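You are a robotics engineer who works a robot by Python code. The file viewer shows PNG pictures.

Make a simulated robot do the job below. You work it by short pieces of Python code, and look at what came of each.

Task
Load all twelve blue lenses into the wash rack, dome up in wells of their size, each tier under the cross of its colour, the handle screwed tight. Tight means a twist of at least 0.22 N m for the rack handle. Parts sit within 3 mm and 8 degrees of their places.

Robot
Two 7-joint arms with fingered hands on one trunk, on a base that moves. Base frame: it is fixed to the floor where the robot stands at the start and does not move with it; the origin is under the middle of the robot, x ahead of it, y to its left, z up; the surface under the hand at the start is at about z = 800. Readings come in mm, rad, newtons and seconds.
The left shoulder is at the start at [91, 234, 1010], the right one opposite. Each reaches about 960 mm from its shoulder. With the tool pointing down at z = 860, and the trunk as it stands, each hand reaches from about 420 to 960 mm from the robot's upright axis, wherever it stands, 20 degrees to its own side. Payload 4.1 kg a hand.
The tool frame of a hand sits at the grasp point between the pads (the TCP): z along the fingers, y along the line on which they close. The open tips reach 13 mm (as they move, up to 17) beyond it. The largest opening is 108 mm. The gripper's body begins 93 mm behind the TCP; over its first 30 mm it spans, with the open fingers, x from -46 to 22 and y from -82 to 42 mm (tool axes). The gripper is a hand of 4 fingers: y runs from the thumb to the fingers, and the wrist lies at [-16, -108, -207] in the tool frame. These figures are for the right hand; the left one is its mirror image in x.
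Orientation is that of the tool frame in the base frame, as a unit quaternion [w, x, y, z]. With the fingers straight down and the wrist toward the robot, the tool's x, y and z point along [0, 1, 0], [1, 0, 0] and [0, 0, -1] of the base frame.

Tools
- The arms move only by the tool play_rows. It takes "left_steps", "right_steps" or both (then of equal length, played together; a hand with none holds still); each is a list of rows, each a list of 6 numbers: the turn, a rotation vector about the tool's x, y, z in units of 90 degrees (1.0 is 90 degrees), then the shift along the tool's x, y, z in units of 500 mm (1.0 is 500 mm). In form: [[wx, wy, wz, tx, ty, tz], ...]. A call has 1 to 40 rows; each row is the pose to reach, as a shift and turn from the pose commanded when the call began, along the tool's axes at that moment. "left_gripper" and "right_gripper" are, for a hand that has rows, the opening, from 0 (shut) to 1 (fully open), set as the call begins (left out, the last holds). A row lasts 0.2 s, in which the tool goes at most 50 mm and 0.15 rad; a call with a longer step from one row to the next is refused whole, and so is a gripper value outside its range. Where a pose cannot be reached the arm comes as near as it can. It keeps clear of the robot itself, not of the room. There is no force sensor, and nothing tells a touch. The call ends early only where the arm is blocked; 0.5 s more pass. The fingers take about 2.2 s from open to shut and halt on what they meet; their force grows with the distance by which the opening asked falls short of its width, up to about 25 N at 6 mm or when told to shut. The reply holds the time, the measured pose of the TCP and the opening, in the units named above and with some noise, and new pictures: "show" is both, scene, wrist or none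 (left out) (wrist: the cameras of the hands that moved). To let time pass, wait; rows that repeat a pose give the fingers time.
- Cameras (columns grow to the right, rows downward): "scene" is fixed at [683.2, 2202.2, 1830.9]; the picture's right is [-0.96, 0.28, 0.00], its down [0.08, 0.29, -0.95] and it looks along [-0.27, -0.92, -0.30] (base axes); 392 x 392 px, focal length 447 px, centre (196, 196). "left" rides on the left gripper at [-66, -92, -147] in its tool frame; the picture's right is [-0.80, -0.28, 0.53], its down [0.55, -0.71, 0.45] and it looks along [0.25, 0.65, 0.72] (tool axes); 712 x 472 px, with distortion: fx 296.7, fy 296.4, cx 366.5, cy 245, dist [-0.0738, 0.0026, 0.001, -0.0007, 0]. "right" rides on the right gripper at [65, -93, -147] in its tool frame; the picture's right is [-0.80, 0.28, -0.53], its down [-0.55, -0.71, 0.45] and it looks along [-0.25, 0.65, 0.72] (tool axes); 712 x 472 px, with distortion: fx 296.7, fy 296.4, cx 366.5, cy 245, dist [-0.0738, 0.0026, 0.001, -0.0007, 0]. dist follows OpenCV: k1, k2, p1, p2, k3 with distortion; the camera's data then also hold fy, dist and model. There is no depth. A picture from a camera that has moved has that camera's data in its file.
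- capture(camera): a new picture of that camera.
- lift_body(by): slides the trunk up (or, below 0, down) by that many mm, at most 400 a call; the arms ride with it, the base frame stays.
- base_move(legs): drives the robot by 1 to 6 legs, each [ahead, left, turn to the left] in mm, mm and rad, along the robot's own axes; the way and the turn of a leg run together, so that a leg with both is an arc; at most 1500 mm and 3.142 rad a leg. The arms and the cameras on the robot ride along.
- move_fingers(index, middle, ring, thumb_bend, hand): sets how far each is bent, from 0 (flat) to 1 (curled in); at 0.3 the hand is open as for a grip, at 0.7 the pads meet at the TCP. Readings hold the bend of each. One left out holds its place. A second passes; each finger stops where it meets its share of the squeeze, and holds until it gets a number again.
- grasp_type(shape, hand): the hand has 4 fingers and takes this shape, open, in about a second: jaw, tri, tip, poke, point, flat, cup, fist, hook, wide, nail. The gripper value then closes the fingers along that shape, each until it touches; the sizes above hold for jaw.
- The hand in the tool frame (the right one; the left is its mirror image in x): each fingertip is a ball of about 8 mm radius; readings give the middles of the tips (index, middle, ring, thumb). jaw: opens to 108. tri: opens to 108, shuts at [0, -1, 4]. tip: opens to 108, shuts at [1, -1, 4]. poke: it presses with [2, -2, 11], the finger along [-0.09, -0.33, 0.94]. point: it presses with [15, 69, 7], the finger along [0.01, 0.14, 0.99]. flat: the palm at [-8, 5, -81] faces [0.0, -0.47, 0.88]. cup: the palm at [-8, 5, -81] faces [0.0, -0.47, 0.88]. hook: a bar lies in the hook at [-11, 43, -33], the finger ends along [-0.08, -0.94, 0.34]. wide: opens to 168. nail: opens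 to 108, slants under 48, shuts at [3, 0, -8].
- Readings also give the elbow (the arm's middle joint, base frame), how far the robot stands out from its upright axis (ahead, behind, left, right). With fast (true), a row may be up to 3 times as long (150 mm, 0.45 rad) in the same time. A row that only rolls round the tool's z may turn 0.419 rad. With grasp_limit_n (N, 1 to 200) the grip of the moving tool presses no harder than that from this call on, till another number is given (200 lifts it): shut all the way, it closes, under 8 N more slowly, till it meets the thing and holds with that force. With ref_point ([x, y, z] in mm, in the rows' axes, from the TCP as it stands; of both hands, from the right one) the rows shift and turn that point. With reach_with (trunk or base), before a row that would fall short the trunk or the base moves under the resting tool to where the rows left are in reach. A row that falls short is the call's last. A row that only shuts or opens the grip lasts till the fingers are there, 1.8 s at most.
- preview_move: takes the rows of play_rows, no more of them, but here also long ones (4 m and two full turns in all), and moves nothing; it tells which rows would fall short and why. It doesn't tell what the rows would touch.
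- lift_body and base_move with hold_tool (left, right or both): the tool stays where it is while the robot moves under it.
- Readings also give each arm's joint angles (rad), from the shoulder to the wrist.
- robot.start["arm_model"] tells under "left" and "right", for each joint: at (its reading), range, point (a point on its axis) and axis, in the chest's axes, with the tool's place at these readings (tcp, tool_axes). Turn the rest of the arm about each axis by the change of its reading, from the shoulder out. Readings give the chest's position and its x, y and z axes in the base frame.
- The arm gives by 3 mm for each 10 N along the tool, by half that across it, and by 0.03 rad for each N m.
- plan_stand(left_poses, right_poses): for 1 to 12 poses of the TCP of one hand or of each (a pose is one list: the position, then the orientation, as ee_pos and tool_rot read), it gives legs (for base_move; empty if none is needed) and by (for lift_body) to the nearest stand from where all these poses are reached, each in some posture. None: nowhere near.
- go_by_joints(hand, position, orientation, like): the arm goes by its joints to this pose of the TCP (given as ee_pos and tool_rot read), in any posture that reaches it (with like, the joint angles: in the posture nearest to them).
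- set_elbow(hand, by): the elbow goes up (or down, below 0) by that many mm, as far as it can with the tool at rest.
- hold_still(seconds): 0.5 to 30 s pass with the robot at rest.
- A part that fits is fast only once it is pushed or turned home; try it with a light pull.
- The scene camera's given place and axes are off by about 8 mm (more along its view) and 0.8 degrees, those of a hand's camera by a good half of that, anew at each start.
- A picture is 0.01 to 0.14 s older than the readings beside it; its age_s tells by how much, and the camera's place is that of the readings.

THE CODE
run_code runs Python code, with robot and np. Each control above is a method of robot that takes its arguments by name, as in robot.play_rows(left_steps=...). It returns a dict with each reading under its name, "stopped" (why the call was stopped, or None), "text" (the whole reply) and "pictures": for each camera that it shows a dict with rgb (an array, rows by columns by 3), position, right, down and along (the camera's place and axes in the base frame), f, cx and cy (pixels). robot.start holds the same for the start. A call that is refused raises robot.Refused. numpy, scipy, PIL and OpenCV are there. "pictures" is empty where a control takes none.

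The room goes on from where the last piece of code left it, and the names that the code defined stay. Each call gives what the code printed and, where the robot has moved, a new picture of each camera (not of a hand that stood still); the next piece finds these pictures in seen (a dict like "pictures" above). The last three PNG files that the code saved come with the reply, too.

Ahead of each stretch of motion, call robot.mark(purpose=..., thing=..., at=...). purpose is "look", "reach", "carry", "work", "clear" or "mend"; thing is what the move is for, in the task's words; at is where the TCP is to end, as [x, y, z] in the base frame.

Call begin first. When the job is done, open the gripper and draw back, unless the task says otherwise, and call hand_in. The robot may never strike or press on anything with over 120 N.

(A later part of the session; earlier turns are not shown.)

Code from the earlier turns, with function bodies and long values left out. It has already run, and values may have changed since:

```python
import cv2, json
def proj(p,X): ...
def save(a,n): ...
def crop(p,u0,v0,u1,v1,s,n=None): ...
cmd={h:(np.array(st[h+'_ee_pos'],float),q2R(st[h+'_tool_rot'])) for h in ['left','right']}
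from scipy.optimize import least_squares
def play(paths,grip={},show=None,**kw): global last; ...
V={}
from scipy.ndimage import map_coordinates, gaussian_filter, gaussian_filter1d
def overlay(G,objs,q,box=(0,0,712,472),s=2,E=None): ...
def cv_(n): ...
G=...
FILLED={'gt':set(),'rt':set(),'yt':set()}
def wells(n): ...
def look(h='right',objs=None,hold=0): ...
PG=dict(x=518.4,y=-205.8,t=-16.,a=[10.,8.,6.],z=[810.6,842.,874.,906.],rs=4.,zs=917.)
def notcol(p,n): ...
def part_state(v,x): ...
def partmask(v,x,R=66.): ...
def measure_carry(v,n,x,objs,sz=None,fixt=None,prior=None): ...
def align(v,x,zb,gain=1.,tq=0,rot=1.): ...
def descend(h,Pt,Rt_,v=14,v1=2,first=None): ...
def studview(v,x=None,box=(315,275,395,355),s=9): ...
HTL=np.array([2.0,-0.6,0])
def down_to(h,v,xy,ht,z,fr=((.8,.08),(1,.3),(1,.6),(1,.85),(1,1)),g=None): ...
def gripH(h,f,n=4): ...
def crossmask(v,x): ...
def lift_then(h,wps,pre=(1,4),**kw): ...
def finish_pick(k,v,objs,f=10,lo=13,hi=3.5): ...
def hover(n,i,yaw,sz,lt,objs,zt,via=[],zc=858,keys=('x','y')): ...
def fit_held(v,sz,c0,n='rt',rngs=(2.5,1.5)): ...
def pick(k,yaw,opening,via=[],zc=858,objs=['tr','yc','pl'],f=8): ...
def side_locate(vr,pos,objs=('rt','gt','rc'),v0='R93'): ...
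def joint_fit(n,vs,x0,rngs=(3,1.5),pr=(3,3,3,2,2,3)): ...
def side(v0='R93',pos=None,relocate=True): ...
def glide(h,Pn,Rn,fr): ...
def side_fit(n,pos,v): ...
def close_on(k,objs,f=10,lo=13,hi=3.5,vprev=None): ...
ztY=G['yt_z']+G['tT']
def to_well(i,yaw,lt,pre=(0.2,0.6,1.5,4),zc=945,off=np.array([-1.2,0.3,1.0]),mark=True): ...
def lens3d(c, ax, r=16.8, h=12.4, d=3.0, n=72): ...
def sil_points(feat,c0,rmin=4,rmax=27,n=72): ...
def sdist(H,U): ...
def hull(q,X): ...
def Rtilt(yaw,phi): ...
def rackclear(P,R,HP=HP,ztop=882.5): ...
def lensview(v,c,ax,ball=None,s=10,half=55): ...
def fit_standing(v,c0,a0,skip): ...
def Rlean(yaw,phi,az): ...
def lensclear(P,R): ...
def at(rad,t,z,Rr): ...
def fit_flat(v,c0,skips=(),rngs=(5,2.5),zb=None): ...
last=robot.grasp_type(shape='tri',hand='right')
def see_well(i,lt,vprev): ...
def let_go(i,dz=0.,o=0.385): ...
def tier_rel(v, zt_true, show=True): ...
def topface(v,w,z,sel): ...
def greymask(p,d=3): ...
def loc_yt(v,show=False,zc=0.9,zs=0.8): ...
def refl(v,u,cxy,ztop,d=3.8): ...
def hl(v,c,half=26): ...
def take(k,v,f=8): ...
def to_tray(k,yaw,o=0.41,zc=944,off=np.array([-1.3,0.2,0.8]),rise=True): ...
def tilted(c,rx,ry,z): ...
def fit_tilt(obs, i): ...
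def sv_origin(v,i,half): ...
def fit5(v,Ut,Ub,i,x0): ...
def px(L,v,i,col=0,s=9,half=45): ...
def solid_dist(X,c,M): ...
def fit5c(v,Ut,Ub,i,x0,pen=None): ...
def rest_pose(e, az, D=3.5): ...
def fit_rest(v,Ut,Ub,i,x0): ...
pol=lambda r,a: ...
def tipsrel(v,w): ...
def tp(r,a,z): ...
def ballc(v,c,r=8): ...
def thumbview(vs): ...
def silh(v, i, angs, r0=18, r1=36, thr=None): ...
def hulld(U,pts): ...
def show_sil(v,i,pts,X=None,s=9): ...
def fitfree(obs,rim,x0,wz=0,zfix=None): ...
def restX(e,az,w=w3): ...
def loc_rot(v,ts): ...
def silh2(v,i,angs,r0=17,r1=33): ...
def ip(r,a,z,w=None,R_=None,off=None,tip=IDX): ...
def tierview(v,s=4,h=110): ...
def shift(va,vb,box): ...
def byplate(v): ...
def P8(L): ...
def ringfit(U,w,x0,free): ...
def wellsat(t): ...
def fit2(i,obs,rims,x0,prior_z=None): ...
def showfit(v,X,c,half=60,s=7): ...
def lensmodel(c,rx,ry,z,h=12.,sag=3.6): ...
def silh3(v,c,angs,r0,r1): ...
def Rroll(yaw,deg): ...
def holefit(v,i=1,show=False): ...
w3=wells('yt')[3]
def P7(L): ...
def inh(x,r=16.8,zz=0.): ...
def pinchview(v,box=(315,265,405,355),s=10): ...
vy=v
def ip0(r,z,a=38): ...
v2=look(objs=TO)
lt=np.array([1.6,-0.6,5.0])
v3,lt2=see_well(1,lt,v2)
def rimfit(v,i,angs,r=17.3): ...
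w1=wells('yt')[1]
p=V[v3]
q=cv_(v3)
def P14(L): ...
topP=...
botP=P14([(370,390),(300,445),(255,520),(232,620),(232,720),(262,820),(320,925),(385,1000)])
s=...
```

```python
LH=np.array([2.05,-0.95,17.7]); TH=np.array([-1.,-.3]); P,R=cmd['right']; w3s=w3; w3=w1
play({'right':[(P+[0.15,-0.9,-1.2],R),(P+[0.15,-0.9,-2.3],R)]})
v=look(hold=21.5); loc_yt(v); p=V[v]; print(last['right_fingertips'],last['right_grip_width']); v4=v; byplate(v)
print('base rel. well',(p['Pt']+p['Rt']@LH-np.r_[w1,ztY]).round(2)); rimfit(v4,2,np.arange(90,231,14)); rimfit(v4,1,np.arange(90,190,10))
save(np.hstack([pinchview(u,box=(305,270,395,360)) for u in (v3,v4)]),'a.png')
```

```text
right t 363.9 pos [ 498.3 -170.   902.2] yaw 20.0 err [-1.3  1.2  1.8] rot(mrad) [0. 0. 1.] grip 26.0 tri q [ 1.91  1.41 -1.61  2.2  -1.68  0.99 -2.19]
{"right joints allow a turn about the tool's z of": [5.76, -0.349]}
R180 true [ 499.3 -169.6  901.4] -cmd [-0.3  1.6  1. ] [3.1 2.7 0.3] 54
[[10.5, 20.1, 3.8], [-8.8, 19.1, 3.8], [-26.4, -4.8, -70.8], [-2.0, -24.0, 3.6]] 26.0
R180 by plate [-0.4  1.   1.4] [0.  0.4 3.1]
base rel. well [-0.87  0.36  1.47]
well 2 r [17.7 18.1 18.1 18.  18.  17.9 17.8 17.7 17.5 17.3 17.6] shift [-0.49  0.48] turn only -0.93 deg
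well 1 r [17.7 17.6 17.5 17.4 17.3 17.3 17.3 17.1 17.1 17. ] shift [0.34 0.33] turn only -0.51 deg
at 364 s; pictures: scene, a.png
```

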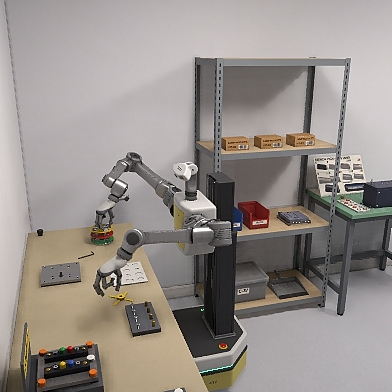

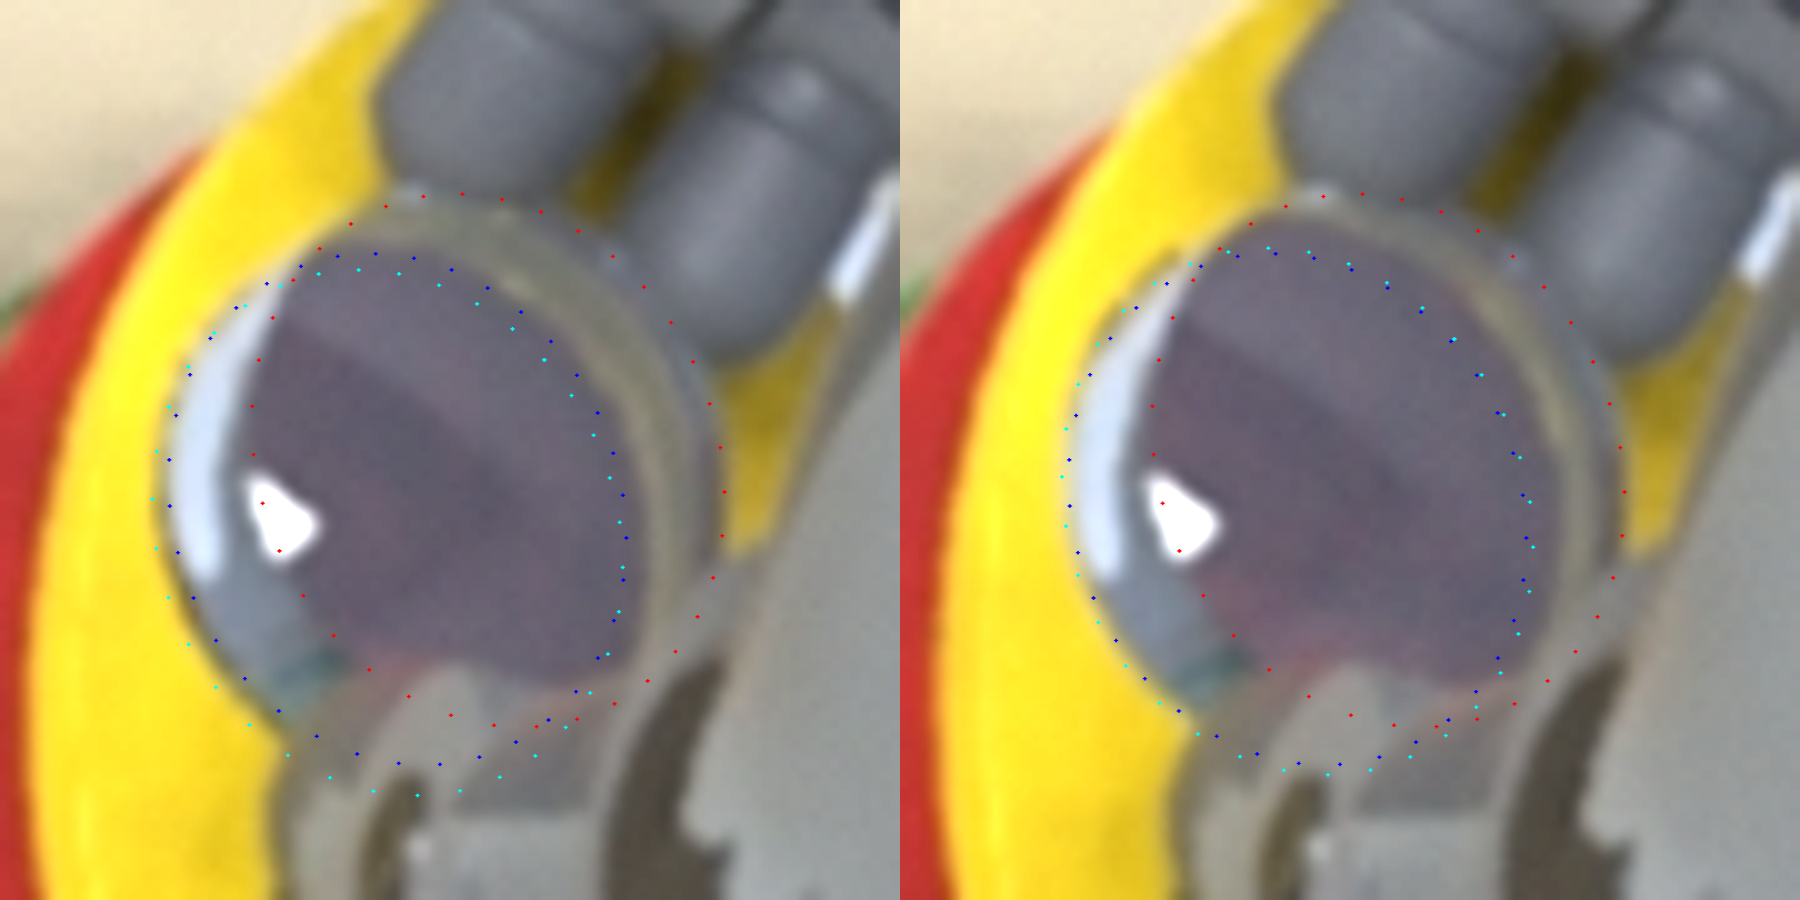

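```python
P,R=cmd['right']
play({'right':[(P+[1.1,-0.05,-0.3],R),(P+[1.1,-0.05,-0.9],R)]})
v=look(hold=21.5); loc_yt(v); p=V[v]; print(last['right_fingertips'],last['right_grip_width']); v5=v; byplate(v)
print('base rel. well',(p['Pt']+p['Rt']@LH-np.r_[w1,ztY]).round(2)); rimfit(v5,2,np.arange(90,231,14)); rimfit(v5,1,np.arange(90,190,10))
save(np.hstack([pinchview(u,box=(305,270,395,360)) for u in (v4,v5)]),'a.png')
```

```text
right t 364.5 pos [ 500.4 -170.   901.1] yaw 20.2 err [-0.3  1.3  1.6] rot(mrad) [0. 0. 4.] grip 26.0 tri q [ 1.9   1.41 -1.61  2.2  -1.68  0.99 -2.19]
{"right joints allow a turn about the tool's z of": [5.76, -0.349]}
R181 true [ 500.3 -169.7  900.4] -cmd [-0.4  1.6  0.9] [3.1 3.1 0.2] 56
[[10.5, 20.1, 3.8], [-8.8, 19.1, 3.8], [-26.4, -4.8, -70.8], [-2.0, -24.0, 3.6]] 26.0
R181 by plate [-1.1  0.7  2.1] [-1.1  1.1  3. ]
base rel. well [0.12 0.25 0.51]
well 2 r [17.9 18.2 18.1 18.  18.  17.9 17.8 17.8 17.6 17.4 17.6] shift [-0.53  0.52] turn only -1.00 deg
well 1 r [17.7 17.6 17.3 17.2 17.1 17.  17.  16.9 16.7 16.6] shift [0.66 0.32] turn only -1.02 deg
at 364 s; pictures: scene, a.png
```

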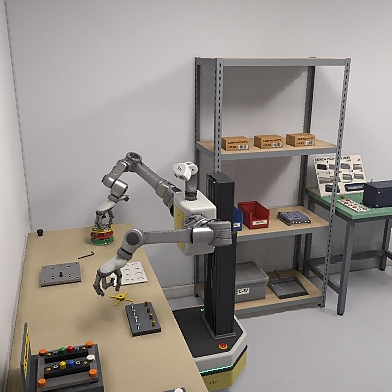

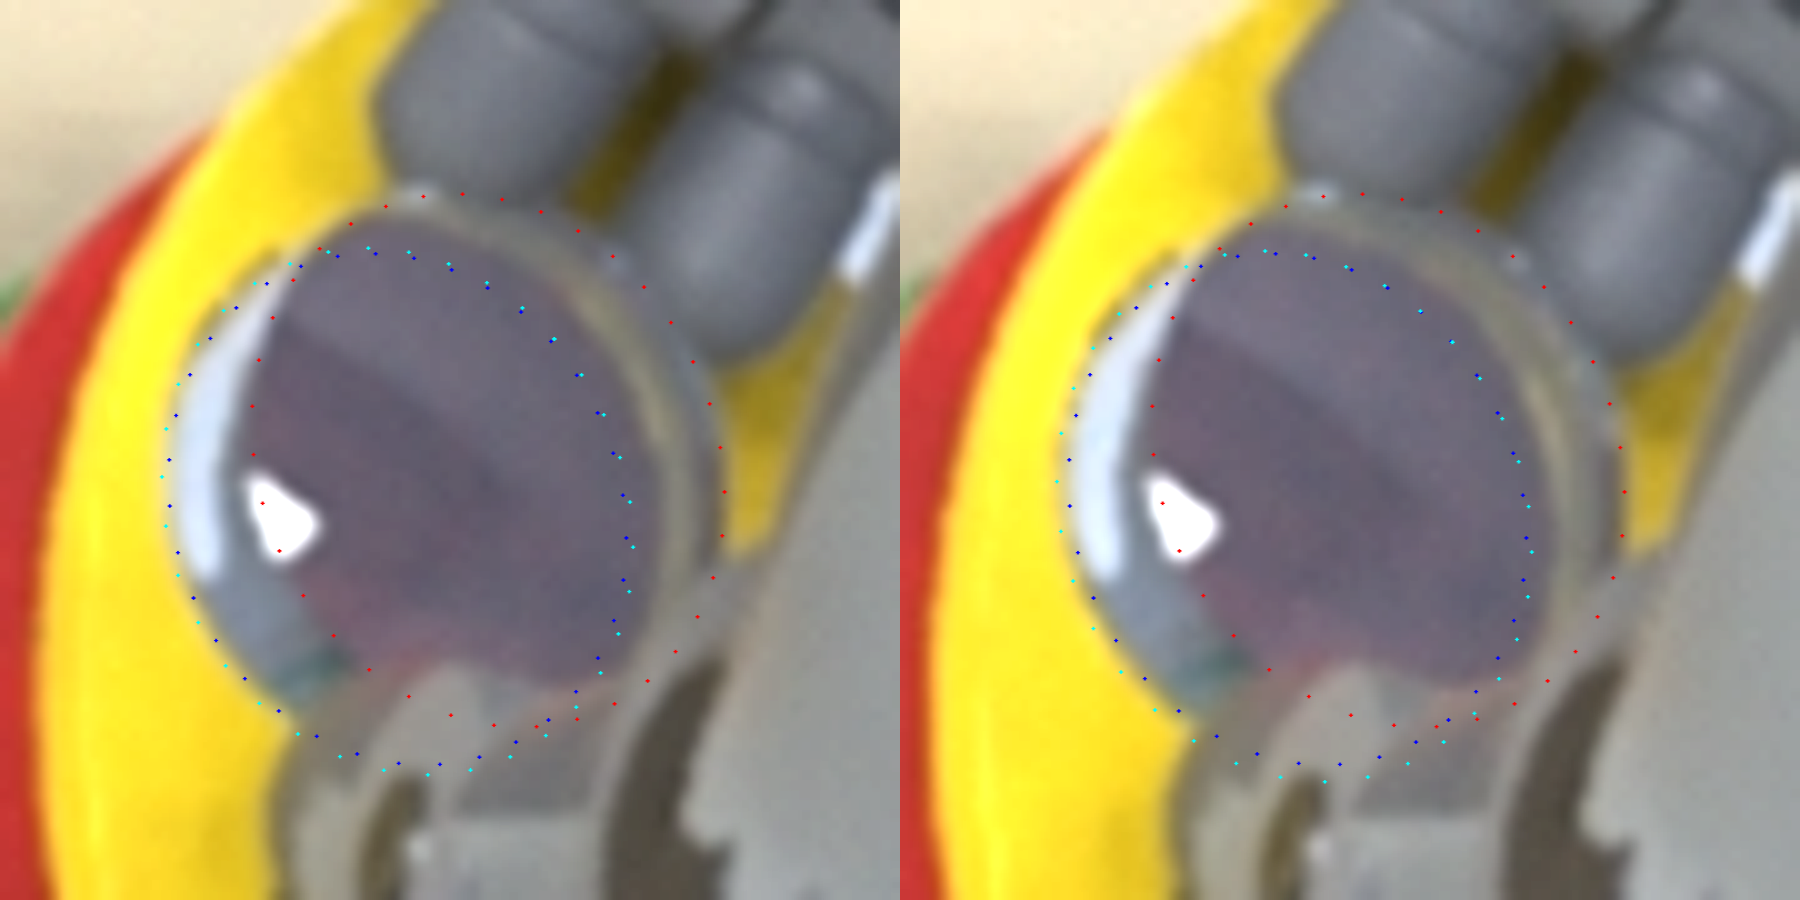

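```python
P,R=cmd['right']
play({'right':[(P+[0.4,0.2,-d],R) for d in (0.3,1.2,2.2,3.1)]})
v=look(hold=21.5); loc_yt(v); p=V[v]; print(last['right_fingertips'],last['right_grip_width']); v6=v; byplate(v)
print('base rel. well',(p['Pt']+p['Rt']@LH-np.r_[w1,ztY]).round(2)); rimfit(v6,2,np.arange(90,231,14)); rimfit(v6,1,np.arange(90,190,10))
save(np.hstack([pinchview(u,box=(305,270,395,360)) for u in (v5,v6)]),'a.png')
```

```text
right t 365.4 pos [ 500.5 -172.4  899.7] yaw 20.2 err [-0.6 -1.3  3.3] rot(mrad) [0. 0. 4.] grip 26.0 tri q [ 1.9   1.41 -1.61  2.2  -1.68  0.98 -2.2 ]
{"right joints allow a turn about the tool's z of": [5.76, -0.349]}
R182 true [ 501.3 -170.7  898.4] -cmd [0.2 0.4 2. ] [1.4 3.4 0.2] 52
[[10.5, 20.1, 3.8], [-8.8, 19.1, 3.8], [-26.4, -4.8, -70.8], [-2.0, -24.0, 3.6]] 26.0
R182 by plate [-0.3 -0.3  2.9] [-0.9  0.3  3.4]
base rel. well [ 1.09 -0.78 -1.51]
well 2 r [17.8 18.2 18.1 18.  18.  17.9 17.8 17.7 17.5 17.2 17.6] shift [-0.47  0.53] turn only -0.97 deg
well 1 r [17.3 17.1 17.1 16.9 16.9 16.9 16.9 16.8 16.7 16.5] shift [ 0.65 -0.01] turn only -1.01 deg
at 365 s; pictures: scene, a.png
```

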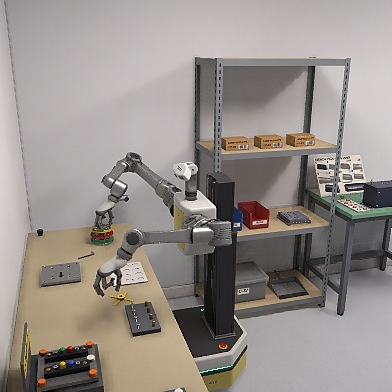

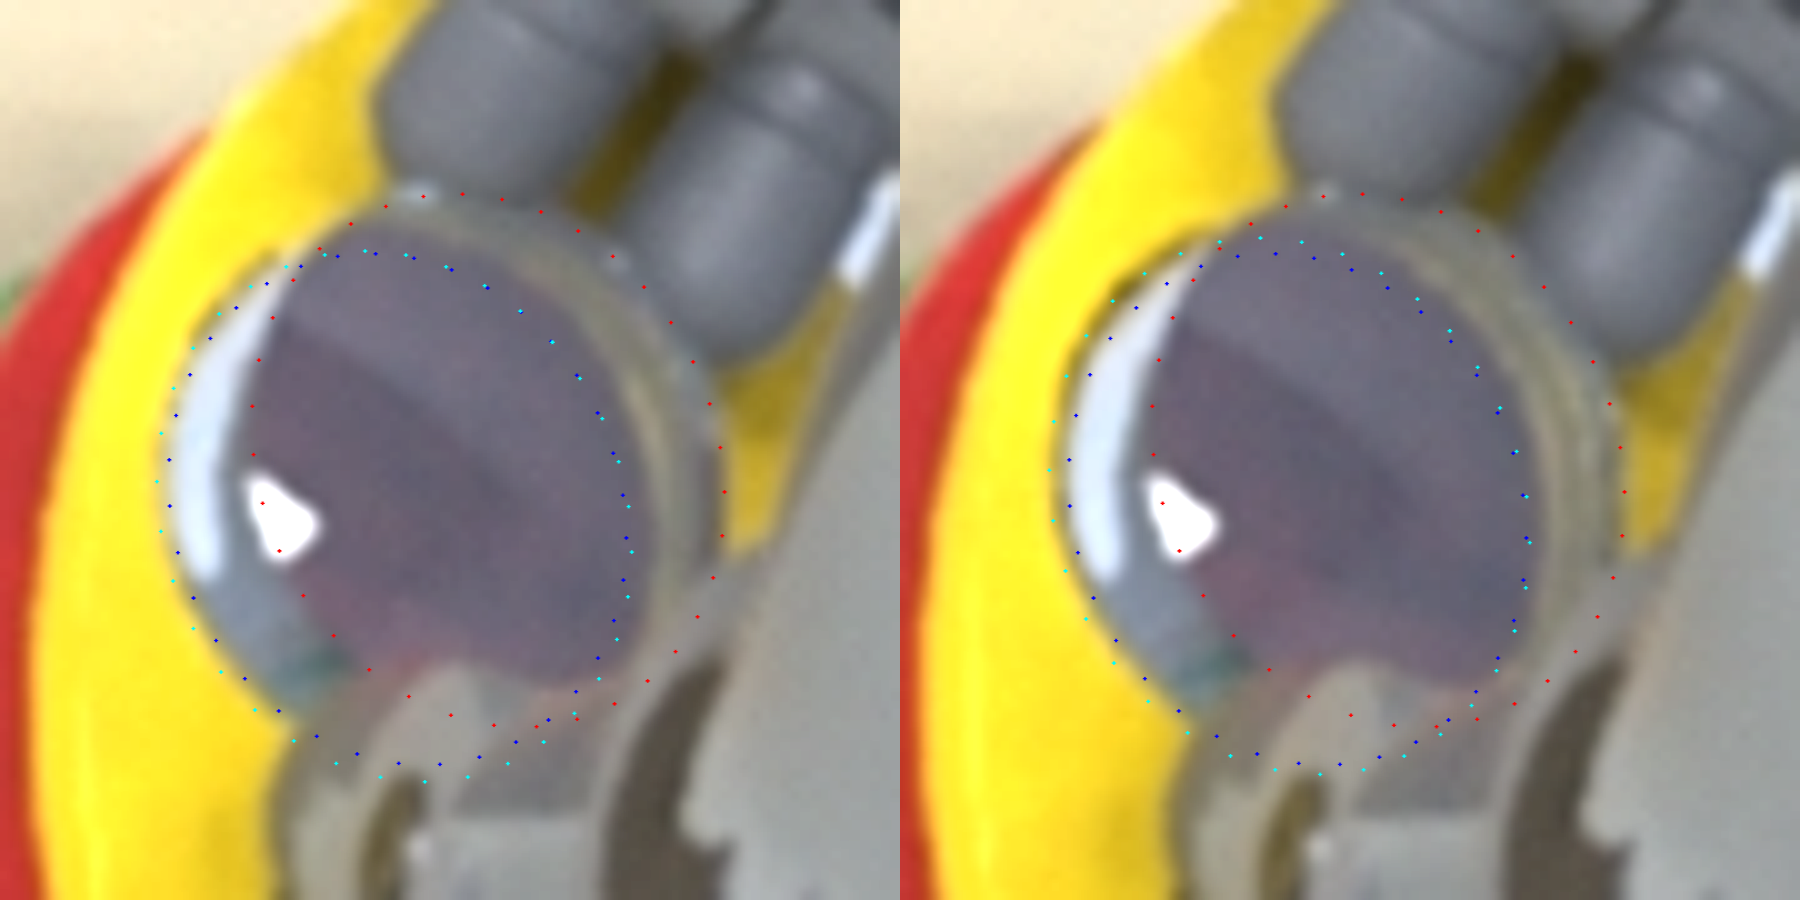

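```python
P,R=cmd['right']
play({'right':[(P+[-0.2,0.6,0.2],R),(P+[-0.3,1.1,0.0],R),(P+[-0.3,1.1,-0.5],R)]})
v=look(hold=21.5); loc_yt(v); p=V[v]; print(last['right_fingertips'],last['right_grip_width']); v7=v; byplate(v)
print('base rel. well',(p['Pt']+p['Rt']@LH-np.r_[w1,ztY]).round(2)); rimfit(v7,2,np.arange(90,231,14)); rimfit(v7,1,np.arange(90,190,10))
save(np.hstack([pinchview(u,box=(305,270,395,360)) for u in (v6,v7)]),'a.png')
```

```text
right t 366.1 pos [ 500.4 -169.4  899.2] yaw 20.2 err [-0.4  0.6  3.3] rot(mrad) [-1. -2.  4.] grip 26.0 tri q [ 1.9   1.4  -1.61  2.2  -1.69  0.98 -2.19]
{"right joints allow a turn about the tool's z of": [5.76, -0.349]}
R183 true [ 501.6 -169.5  897.5] -cmd [0.8 0.4 1.6] [1.9 3.4 0.3] 53
[[10.5, 20.1, 3.8], [-8.8, 19.1, 3.8], [-26.4, -4.8, -70.8], [-2.0, -24.0, 3.6]] 26.0
R183 by plate [ 0.2 -0.2  2.7] [-1.5  0.4  3. ]
base rel. well [ 1.39  0.41 -2.44]
well 2 r [18.1 18.1 18.1 18.  17.9 17.9 17.9 17.7 17.6 17.3 17.7] shift [-0.51  0.53] turn only -1.00 deg
well 1 r [17.9 17.8 17.6 17.5 17.4 17.3 17.1 16.8 16.8 16.7] shift [0.64 0.57] turn only -0.96 deg
at 366 s; pictures: scene, a.png
```

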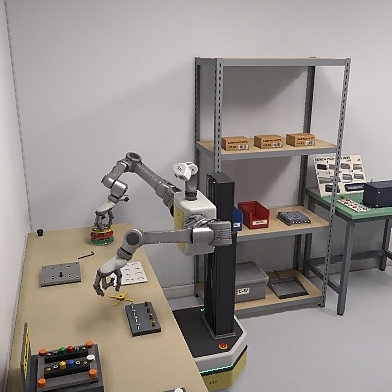

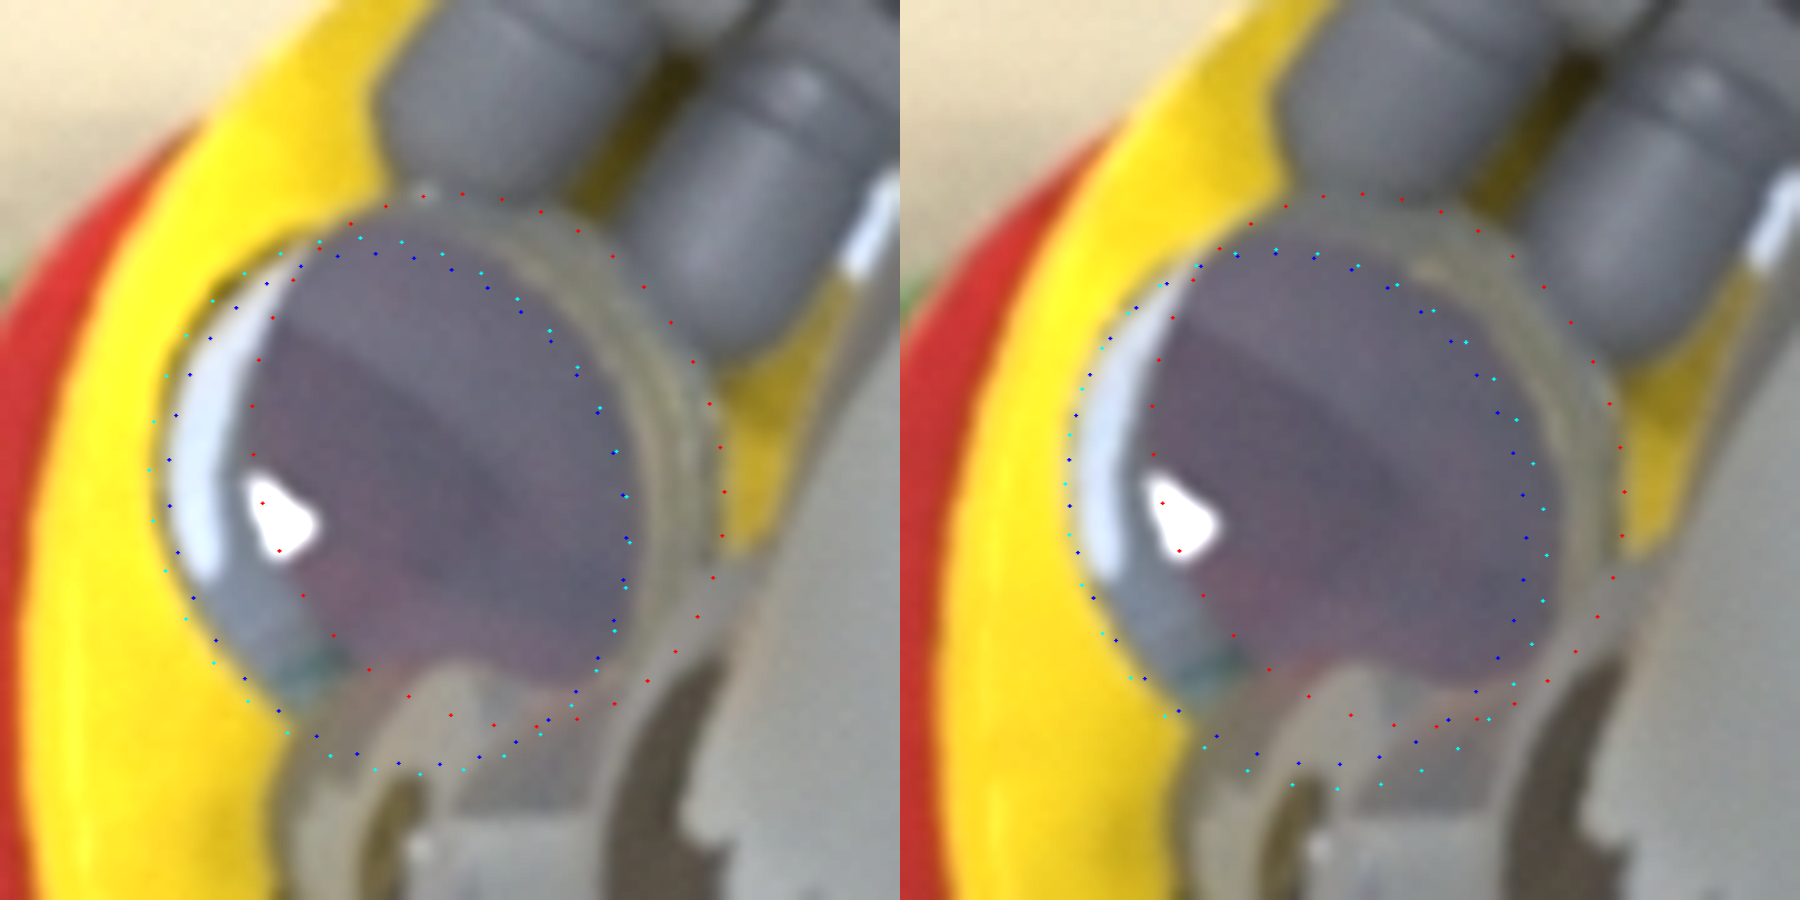

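```python
P,R=cmd['right']; robot.mark(purpose='clear',thing='blue lens',at=list(np.round(P+[0,0,45],1)))
play({'right':[(P+[-0.15,0,-0.2],R)]},grip={'right':0.385}); FILLED['yt'].add(1); print(last['right_fingertips'])
v=look(); loc_yt(v); v8=v; rimfit(v,2,np.arange(90,231,14)); rimfit(v,1,np.arange(90,190,10))
save(np.hstack([showfit(v,lensmodel(w1+[.5,.4],0,0,ztY-4.3),np.r_[w1,ztY+5],45,10),showfit('R114',lensmodel(wellsat(-15.3)[2],0,0,ztY-4.3),np.r_[wellsat(-15.3)[2],ztY+5],45,10)]),'a.png')
```

```text
right t 367.6 pos [ 500.  -169.3  898.8] yaw 20.2 err [-0.7  0.7  3.1] rot(mrad) [0. 0. 4.] grip 42.1 tri q [ 1.9   1.4  -1.61  2.2  -1.69  0.98 -2.19]
{"right joints allow a turn about the tool's z of": [5.76, -0.349]}
[[9.7, 28.3, 4.1], [-8.8, 28.8, 3.8], [-26.7, -8.1, -60.0], [-3.5, -29.9, 3.1]]
R184 true [ 501.2 -169.5  897. ] -cmd [0.6 0.5 1.3] [3.5 3.4 0.3] 52
well 2 r [19.2 16.3 18.  17.9 17.9 17.8 17.7 17.6 17.5 17.4 17.6] shift [-0.37  0.39] turn only -0.73 deg
well 1 r [17.6 17.6 17.6 17.5 17.4 17.3 17.2 17.2 17.  16.9] shift [0.35 0.35] turn only -0.53 deg
at 368 s; pictures: scene, right, a.png
```

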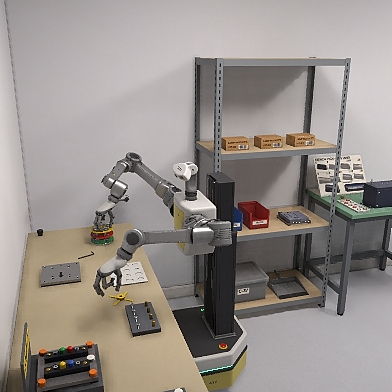

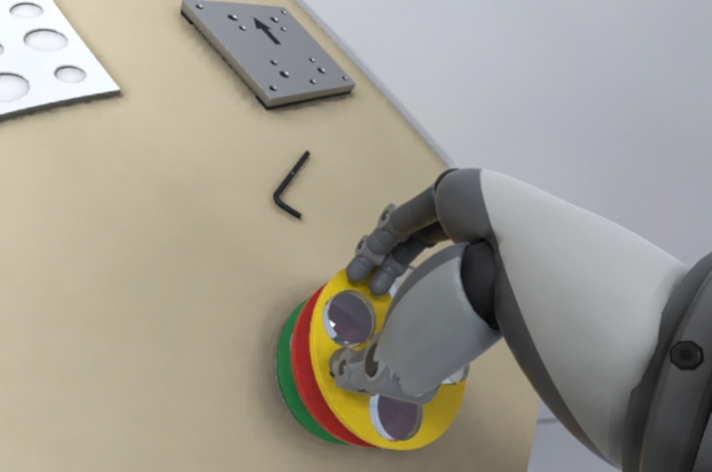

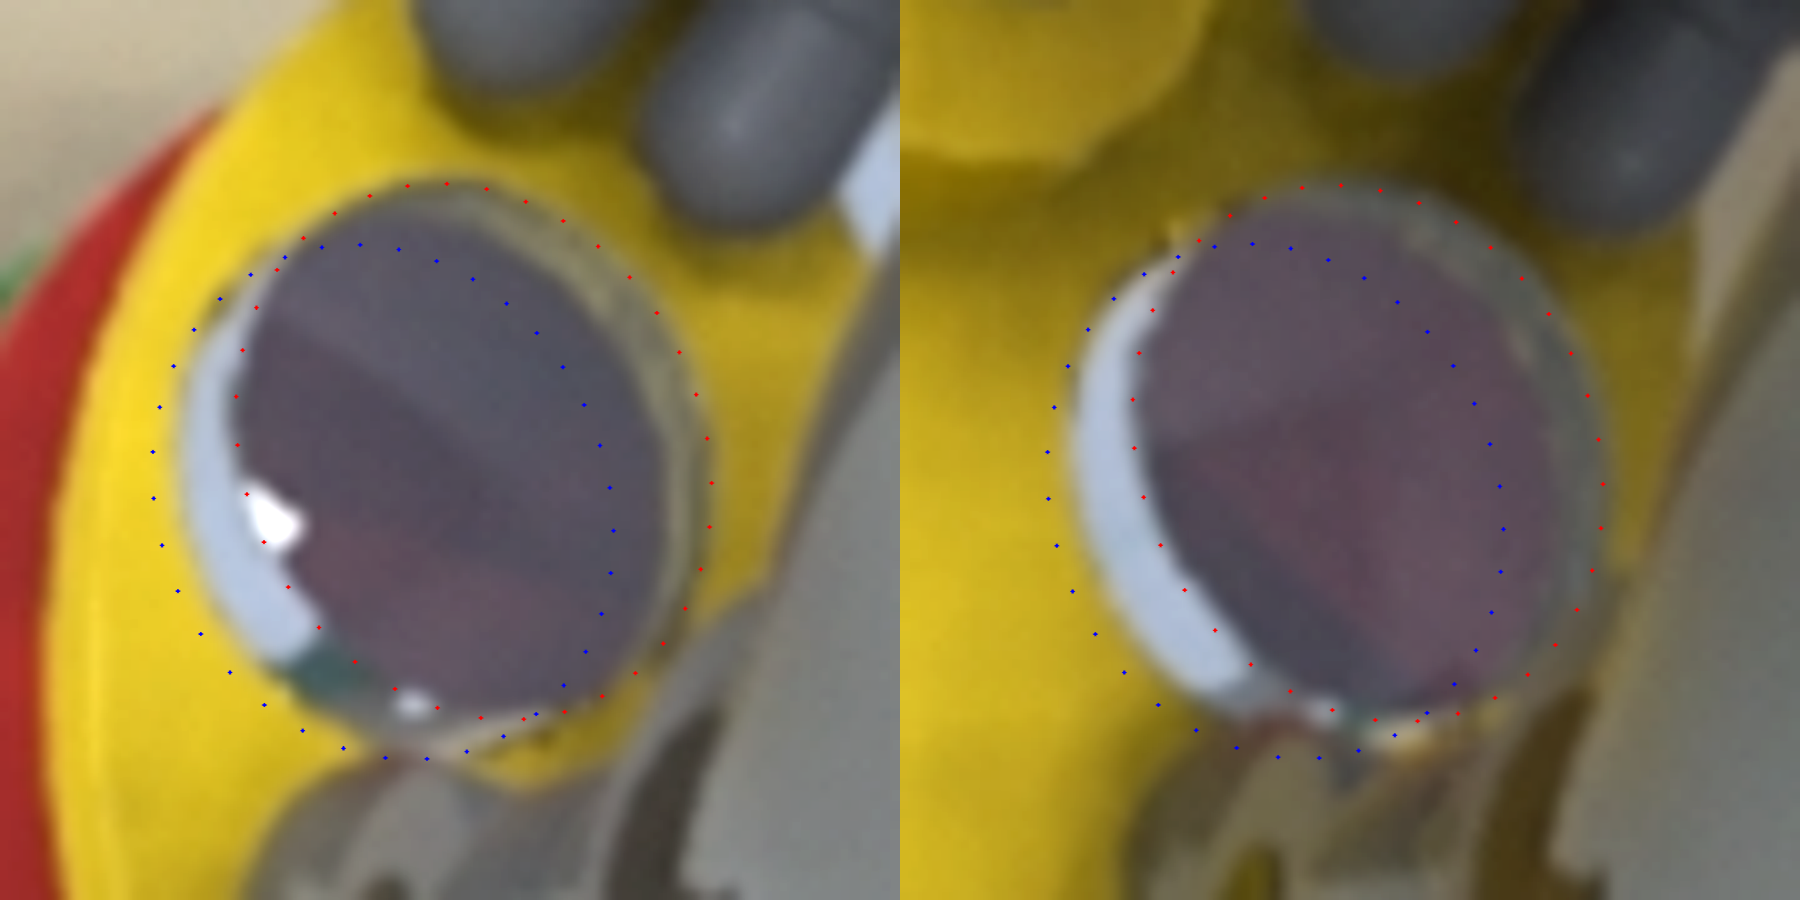

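```python
K0=np.array([870.,-395,820]); cand=[]
for k_,p_ in V.items():
    try: q_=cv_(k_)
    except Exception: continue
    d=K0-q_['position']
    if d@q_['along']<50: continue
    u=proj(q_,K0)[0]
    if 15<u[0]<697 and 15<u[1]<457 and np.degrees(np.arccos(d@q_['along']/np.linalg.norm(d)))<58:
        g=p_['rgb'][max(0,int(u[1])-25):int(u[1])+25,max(0,int(u[0])-25):int(u[0])+25].mean(2)
        cand.append((k_,u.round(0),round(float(np.linalg.norm(d))),q_['position'].round(0),int(g.min())))
cand=[c for c in cand if c[4]<45 and not (c[0][0]=='R' and c[1][0]>385 and c[1][1]>175)]
print(len(cand))
for c in cand: print(c)
```

```text
67
('R1', array([399., 141.]), 643, array([ 384., -103., 1123.]), 19)
('R18', array([525., 142.]), 699, array([405., 104., 974.]), 17)
('R22', array([525., 142.]), 699, array([405., 104., 975.]), 14)
('R23', array([528., 141.]), 698, array([406., 105., 968.]), 16)
('R27', array([473.,  81.]), 704, array([353.,  57., 975.]), 17)
('R28', array([475.,  79.]), 701, array([355.,  57., 968.]), 16)
('R29', array([475.,  79.]), 701, array([355.,  57., 968.]), 16)
('R34', array([430., 169.]), 564, array([ 455., -118., 1082.]), 16)
('R35', array([455., 145.]), 536, array([ 456., -120., 1020.]), 21)
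('R36', array([466., 135.]), 528, array([ 455., -122.,  998.]), 19)
('R37', array([472., 129.]), 524, array([ 454., -121.,  983.]), 17)
('R38', array([472., 129.]), 523, array([ 454., -123.,  983.]), 18)
('R40', array([325., 123.]), 562, array([ 404., -378., 1133.]), 14)
('L43', array([389.,  96.]), 540, array([ 417., -251., 1076.]), 18)
('R44', array([325., 123.]), 561, array([ 405., -378., 1132.]), 15)
('L45', array([372.,  59.]), 513, array([ 417., -250., 1013.]), 17)
('R46', array([325., 123.]), 561, array([ 405., -378., 1132.]), 17)
('L47', array([368.,  55.]), 508, array([ 416., -251.,  998.]), 16)
('R48', array([325., 123.]), 561, array([ 404., -378., 1132.]), 16)
('L49', array([367.,  53.]), 506, array([ 416., -251.,  992.]), 18)
('R50', array([325., 123.]), 561, array([ 404., -378., 1132.]), 15)
('L51', array([366.,  50.]), 506, array([ 416., -250.,  990.]), 15)
('R52', array([325., 123.]), 562, array([ 404., -378., 1133.]), 13)
('R82', array([450., 164.]), 550, array([ 451., -121., 1049.]), 17)
('R83', array([453., 160.]), 546, array([ 452., -121., 1038.]), 20)
('R84', array([464., 151.]), 535, array([ 453., -121., 1014.]), 18)
('R85', array([465., 151.]), 535, array([ 453., -121., 1013.]), 18)
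('R86', array([335.,  25.]), 495, array([ 419., -279.,  987.]), 18)
('R89', array([418., 160.]), 562, array([ 459., -118., 1083.]), 17)
('R90', array([435., 145.]), 544, array([ 460., -115., 1042.]), 19)
('R91', array([439., 141.]), 538, array([ 460., -116., 1031.]), 19)
('R92', array([441., 140.]), 537, array([ 461., -116., 1027.]), 18)
('R93', array([323., 122.]), 561, array([ 405., -380., 1134.]), 18)
('L97', array([383., 106.]), 549, array([ 416., -243., 1088.]), 16)
('R98', array([323., 123.]), 561, array([ 405., -379., 1134.]), 18)
('S99', array([323., 121.]), 561, array([ 404., -380., 1132.]), 16)
('L100', array([382.,  99.]), 543, array([ 416., -247., 1079.]), 19)
('S101', array([323., 122.]), 561, array([ 404., -380., 1132.]), 17)
('L102', array([377.,  94.]), 540, array([ 414., -247., 1067.]), 19)
('S103', array([322., 122.]), 561, array([ 404., -381., 1132.]), 17)
('L104', array([369.,  84.]), 530, array([ 414., -247., 1045.]), 16)
('S105', array([323., 122.]), 561, array([ 405., -380., 1134.]), 19)
('L106', array([370.,  82.]), 528, array([ 415., -247., 1044.]), 15)
('S107', array([323., 121.]), 561, array([ 404., -380., 1132.]), 20)
('R112', array([348.,  74.]), 544, array([ 459., -123., 1052.]), 17)
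('R113', array([350.,  72.]), 543, array([ 458., -124., 1047.]), 20)
('R114', array([350.,  71.]), 542, array([ 460., -123., 1045.]), 19)
('R119', array([412., 139.]), 527, array([ 511.,  -86., 1051.]), 18)
('R120', array([413., 140.]), 526, array([ 511.,  -88., 1051.]), 20)
('R122', array([415., 161.]), 524, array([ 546.,  -68., 1071.]), 19)
('R123', array([469.,  47.]), 455, array([641., -29., 964.]), 15)
('R124', array([477.,  44.]), 448, array([643., -33., 953.]), 18)
('R125', array([477.,  44.]), 447, array([643., -33., 952.]), 14)
('R126', array([477.,  44.]), 447, array([643., -33., 952.]), 18)
('R127', array([492.,  42.]), 460, array([636., -17., 938.]), 16)
('R128', array([492.,  42.]), 460, array([636., -17., 938.]), 17)
('R129', array([375., 115.]), 536, array([559.,  33., 905.]), 15)
('R130', array([382., 131.]), 534, array([583.,  48., 899.]), 15)
('R131', array([382., 131.]), 534, array([583.,  49., 899.]), 17)
('R132', array([462., 154.]), 531, array([ 551.,  -18., 1015.]), 18)
('R133', array([477., 138.]), 512, array([552., -26., 977.]), 19)
('R134', array([485., 130.]), 511, array([549., -24., 963.]), 16)
('R135', array([485., 130.]), 510, array([549., -25., 963.]), 18)
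('R136', array([413., 139.]), 526, array([ 513.,  -86., 1050.]), 20)
('R137', array([416., 137.]), 523, array([ 512.,  -86., 1044.]), 19)
('R138', array([417., 136.]), 523, array([ 512.,  -85., 1043.]), 19)
('R139', array([399., 155.]), 545, array([ 513.,  -84., 1091.]), 19)
at 368 s; pictures: none, as the robot has not moved
```

```python
KV=['R124','R127','R130','R129','R86','R85','L51','R40','R137','R28','R114','R134']
KB={}; ims=[]
for k_ in KV:
    u=proj(cv_(k_),K0)[0]; box=(int(u[0])-24,max(0,int(u[1])-24),int(u[0])+24,max(0,int(u[1])-24)+48); KB[k_]=box
    im=crop(V[k_],*box,10).astype(float); im=(255*(im/255)**.55).astype(np.uint8); ims.append(cv2.putText(im,k_,(5,25),0,.8,(255,0,0),2))
save(np.vstack([np.hstack(ims[i:i+4]) for i in range(0,12,4)]),'a.png')
```

```text
at 368 s; pictures: a.png
```

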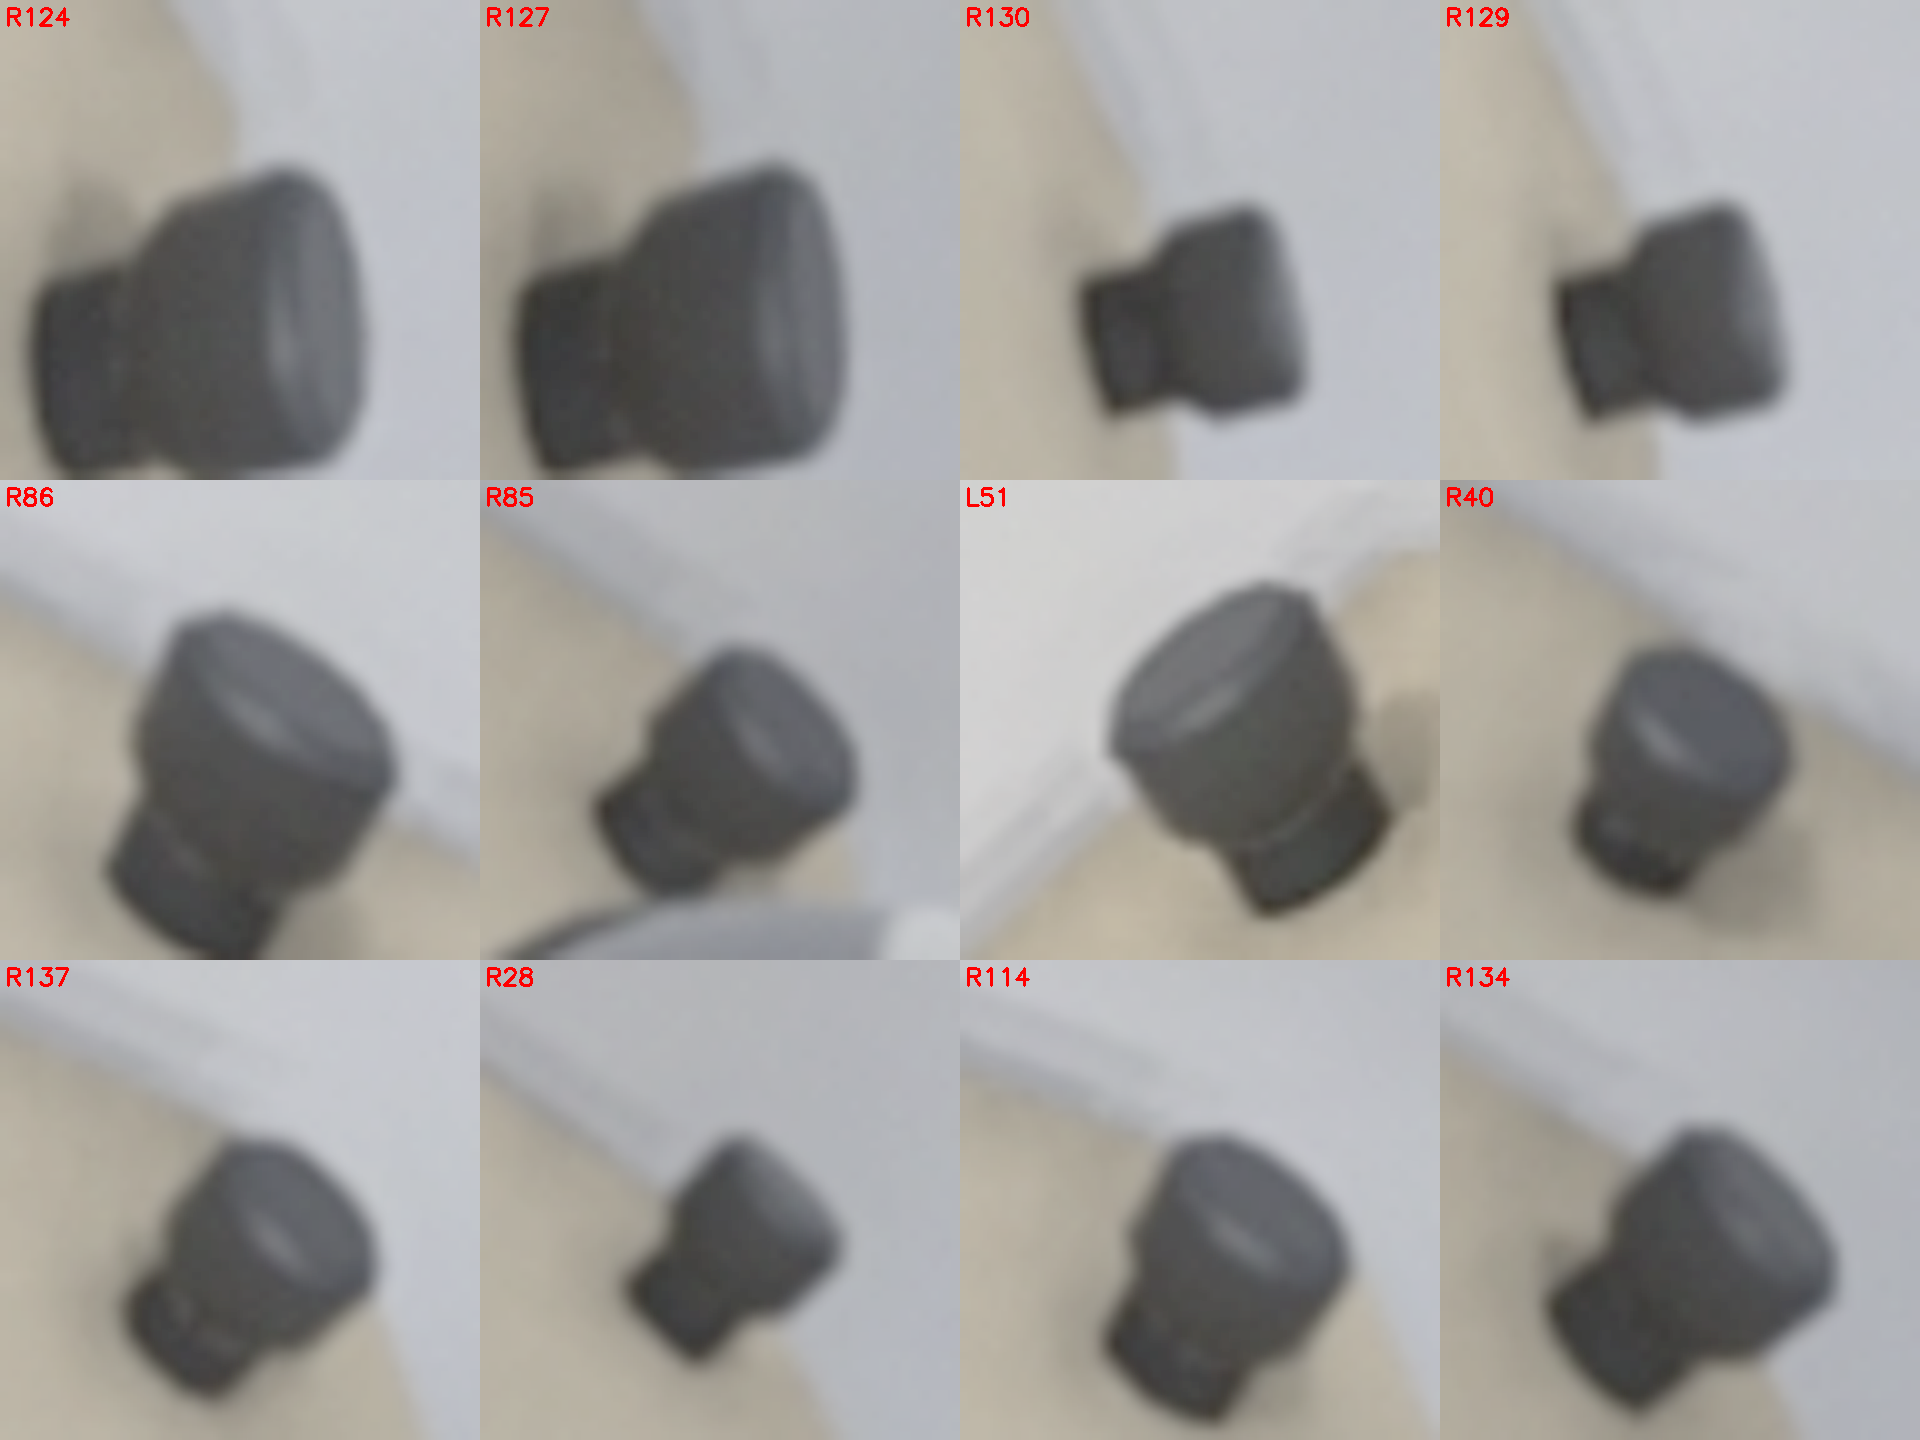

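```python
def knob_outline(v,c,half=34,excl=None):
    g=V[v]['rgb'].astype(float).mean(2); u0,v0=max(0,int(c[0])-half),max(0,int(c[1])-half); sub=g[v0:v0+2*half,u0:u0+2*half]
    s=cv2.resize(sub,None,fx=8,fy=8,interpolation=cv2.INTER_CUBIC); bg=np.percentile(sub,60); m=(s<(bg+45)/2*0.92).astype(np.uint8)
    n,lab,st_,cen=cv2.connectedComponentsWithStats(m); k=lab[int((c[1]-v0)*8),int((c[0]-u0)*8)]
    cs,_=cv2.findContours((lab==k).astype(np.uint8),cv2.RETR_EXTERNAL,cv2.CHAIN_APPROX_NONE); U=max(cs,key=len)[::14,0].astype(float)
    return (U+.5)/8-.5+[u0,v0]
def knob_parts(kp):
    r1,h1,h2,r2,h3,h4,r3=kp; a=np.radians(np.arange(0,360,6)); ring=lambda r,z:np.c_[r*np.cos(a),r*np.sin(a),0*a+z]
    return np.vstack([ring(r1,0),ring(r1,h1)]),np.vstack([ring(r1,h1),ring(r2,h2),ring(r2,h3),ring(r3,h4)])
KV2=[k_ for k_ in KV if k_!='R85']+['R92','L106','R120','R123']
KO={k_:knob_outline(k_,proj(cv_(k_),K0+[0,-5,0])[0]) for k_ in KV2}
def fk(x):
    A,B=knob_parts(x[2:9]); o=np.r_[x[:2],ZT]; r=[]
    for j,k_ in enumerate(KV2):
        q_=cv_(k_); U_=KO[k_]-x[9+2*j:11+2*j]; r.append(np.minimum(hulld(proj(q_,A+o),U_),hulld(proj(q_,B+o),U_))/.4)
    return np.r_[np.concatenate(r),x[9:]/.8]
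x0=np.r_[868,-402,12.5,13,18,17,33,36,14,np.zeros(2*len(KV2))+.01]
s=least_squares(fk,x0,loss='soft_l1',diff_step=None); xk=s.x; print(xk[:9].round(2)); print(xk[9:].reshape(-1,2).round(1).tolist(),np.median(np.abs(s.fun)))
KP=xk[2:9].copy(); KXY=xk[:2].copy(); ims=[]
for j,k_ in enumerate(KV2[:8]):
    u=proj(cv_(k_),np.r_[KXY,818])[0]; box=(int(u[0])-24,max(0,int(u[1])-24),int(u[0])+24,max(0,int(u[1])-24)+48)
    im=crop(V[k_],*box,10).astype(float); im=(255*(im/255)**.55).astype(np.uint8)
    for X in knob_parts(KP):
        for u in (proj(cv_(k_),X[::2]+np.r_[KXY,ZT])+xk[9+2*j:11+2*j]-box[:2]+.5)*10-.5: cv2.circle(im,tuple(np.round(u*16).astype(int)),16,(255,0,0),-1,cv2.LINE_AA,4)
    ims.append(im)
save(np.vstack([np.hstack(ims[i:i+4]) for i in range(0,8,4)]),'a.png')
```

```text
Traceback (most recent call last):
  File "code218", line 18, in <module>
    s=least_squares(fk,x0,loss='soft_l1',diff_step=None); xk=s.x; print(xk[:9].round(2)); print(xk[9:].reshape(-1,2).round(1).tolist(),np.median(np.abs(s.fun)))
  File "code218", line 13, in fk
    A,B=knob_parts(x[2:9]); o=np.r_[x[:2],ZT]; r=[]
                                          ^^
NameError: name 'ZT' is not defined
at 368 s; pictures: none, as the robot has not moved
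```

```python
ZT=799.74
s=least_squares(fk,x0,loss='soft_l1'); xk=s.x; print(xk[:9].round(2)); print(xk[9:].reshape(-1,2).round(1).tolist(),np.median(np.abs(s.fun)))
KP=xk[2:9].copy(); KXY=xk[:2].copy(); ims=[]
for j,k_ in enumerate(KV2[:8]):
    u=proj(cv_(k_),np.r_[KXY,818])[0]; box=(int(u[0])-24,max(0,int(u[1])-24),int(u[0])+24,max(0,int(u[1])-24)+48)
    im=crop(V[k_],*box,10).astype(float); im=(255*(im/255)**.55).astype(np.uint8)
    for X in knob_parts(KP):
        for u in (proj(cv_(k_),X[::2]+np.r_[KXY,ZT])+xk[9+2*j:11+2*j]-box[:2]+.5)*10-.5: cv2.circle(im,tuple(np.round(u*16).astype(int)),16,(255,0,0),-1,cv2.LINE_AA,4)
    ims.append(im)
save(np.vstack([np.hstack(ims[i:i+4]) for i in range(0,8,4)]),'a.png')
print(HTL,PG,{k:round(float(G[k]),2) for k in G if k.startswith('yc') or k.startswith('rc') or k[0]=='c'})
```

```text
[ 856.86 -393.06   14.08   14.72   15.6    16.73   32.31   32.18   11.41]
[[-2.1, -0.7], [-1.7, -1.3], [-0.7, 0.7], [-1.1, 1.2], [1.4, 0.8], [1.1, -1.3], [2.1, 0.3], [-0.6, -0.4], [-0.3, -0.3], [0.2, 1.3], [-0.8, -0.8], [-0.2, -0.3], [0.6, -0.9], [-1.2, -1.1], [-2.0, -0.0]] 0.6162257952997052
[ 2.  -0.6  0. ] {'x': 518.7, 'y': -205.6, 't': -14.2, 'a': [9.9, 7.9, 5.9], 'z': [810.6, 842.0, 874.0, 906.0], 'rs': 3.4, 'zs': 917.5} {'cR': 17.3, 'cZ': 11.73, 'cW': 4.76, 'cT': 2.52, 'rcL': 58.0, 'ycL': 57.6, 'yc_x': 498.21, 'yc_y': 447.7, 'yc_t': 9.16, 'rc_x': 518.7, 'rc_y': -205.6, 'rc_t': -14.2, 'rc_z': 864.2, 'rc_rx': 0.0, 'rc_ry': 0.0}
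at 368 s; pictures: a.png
```

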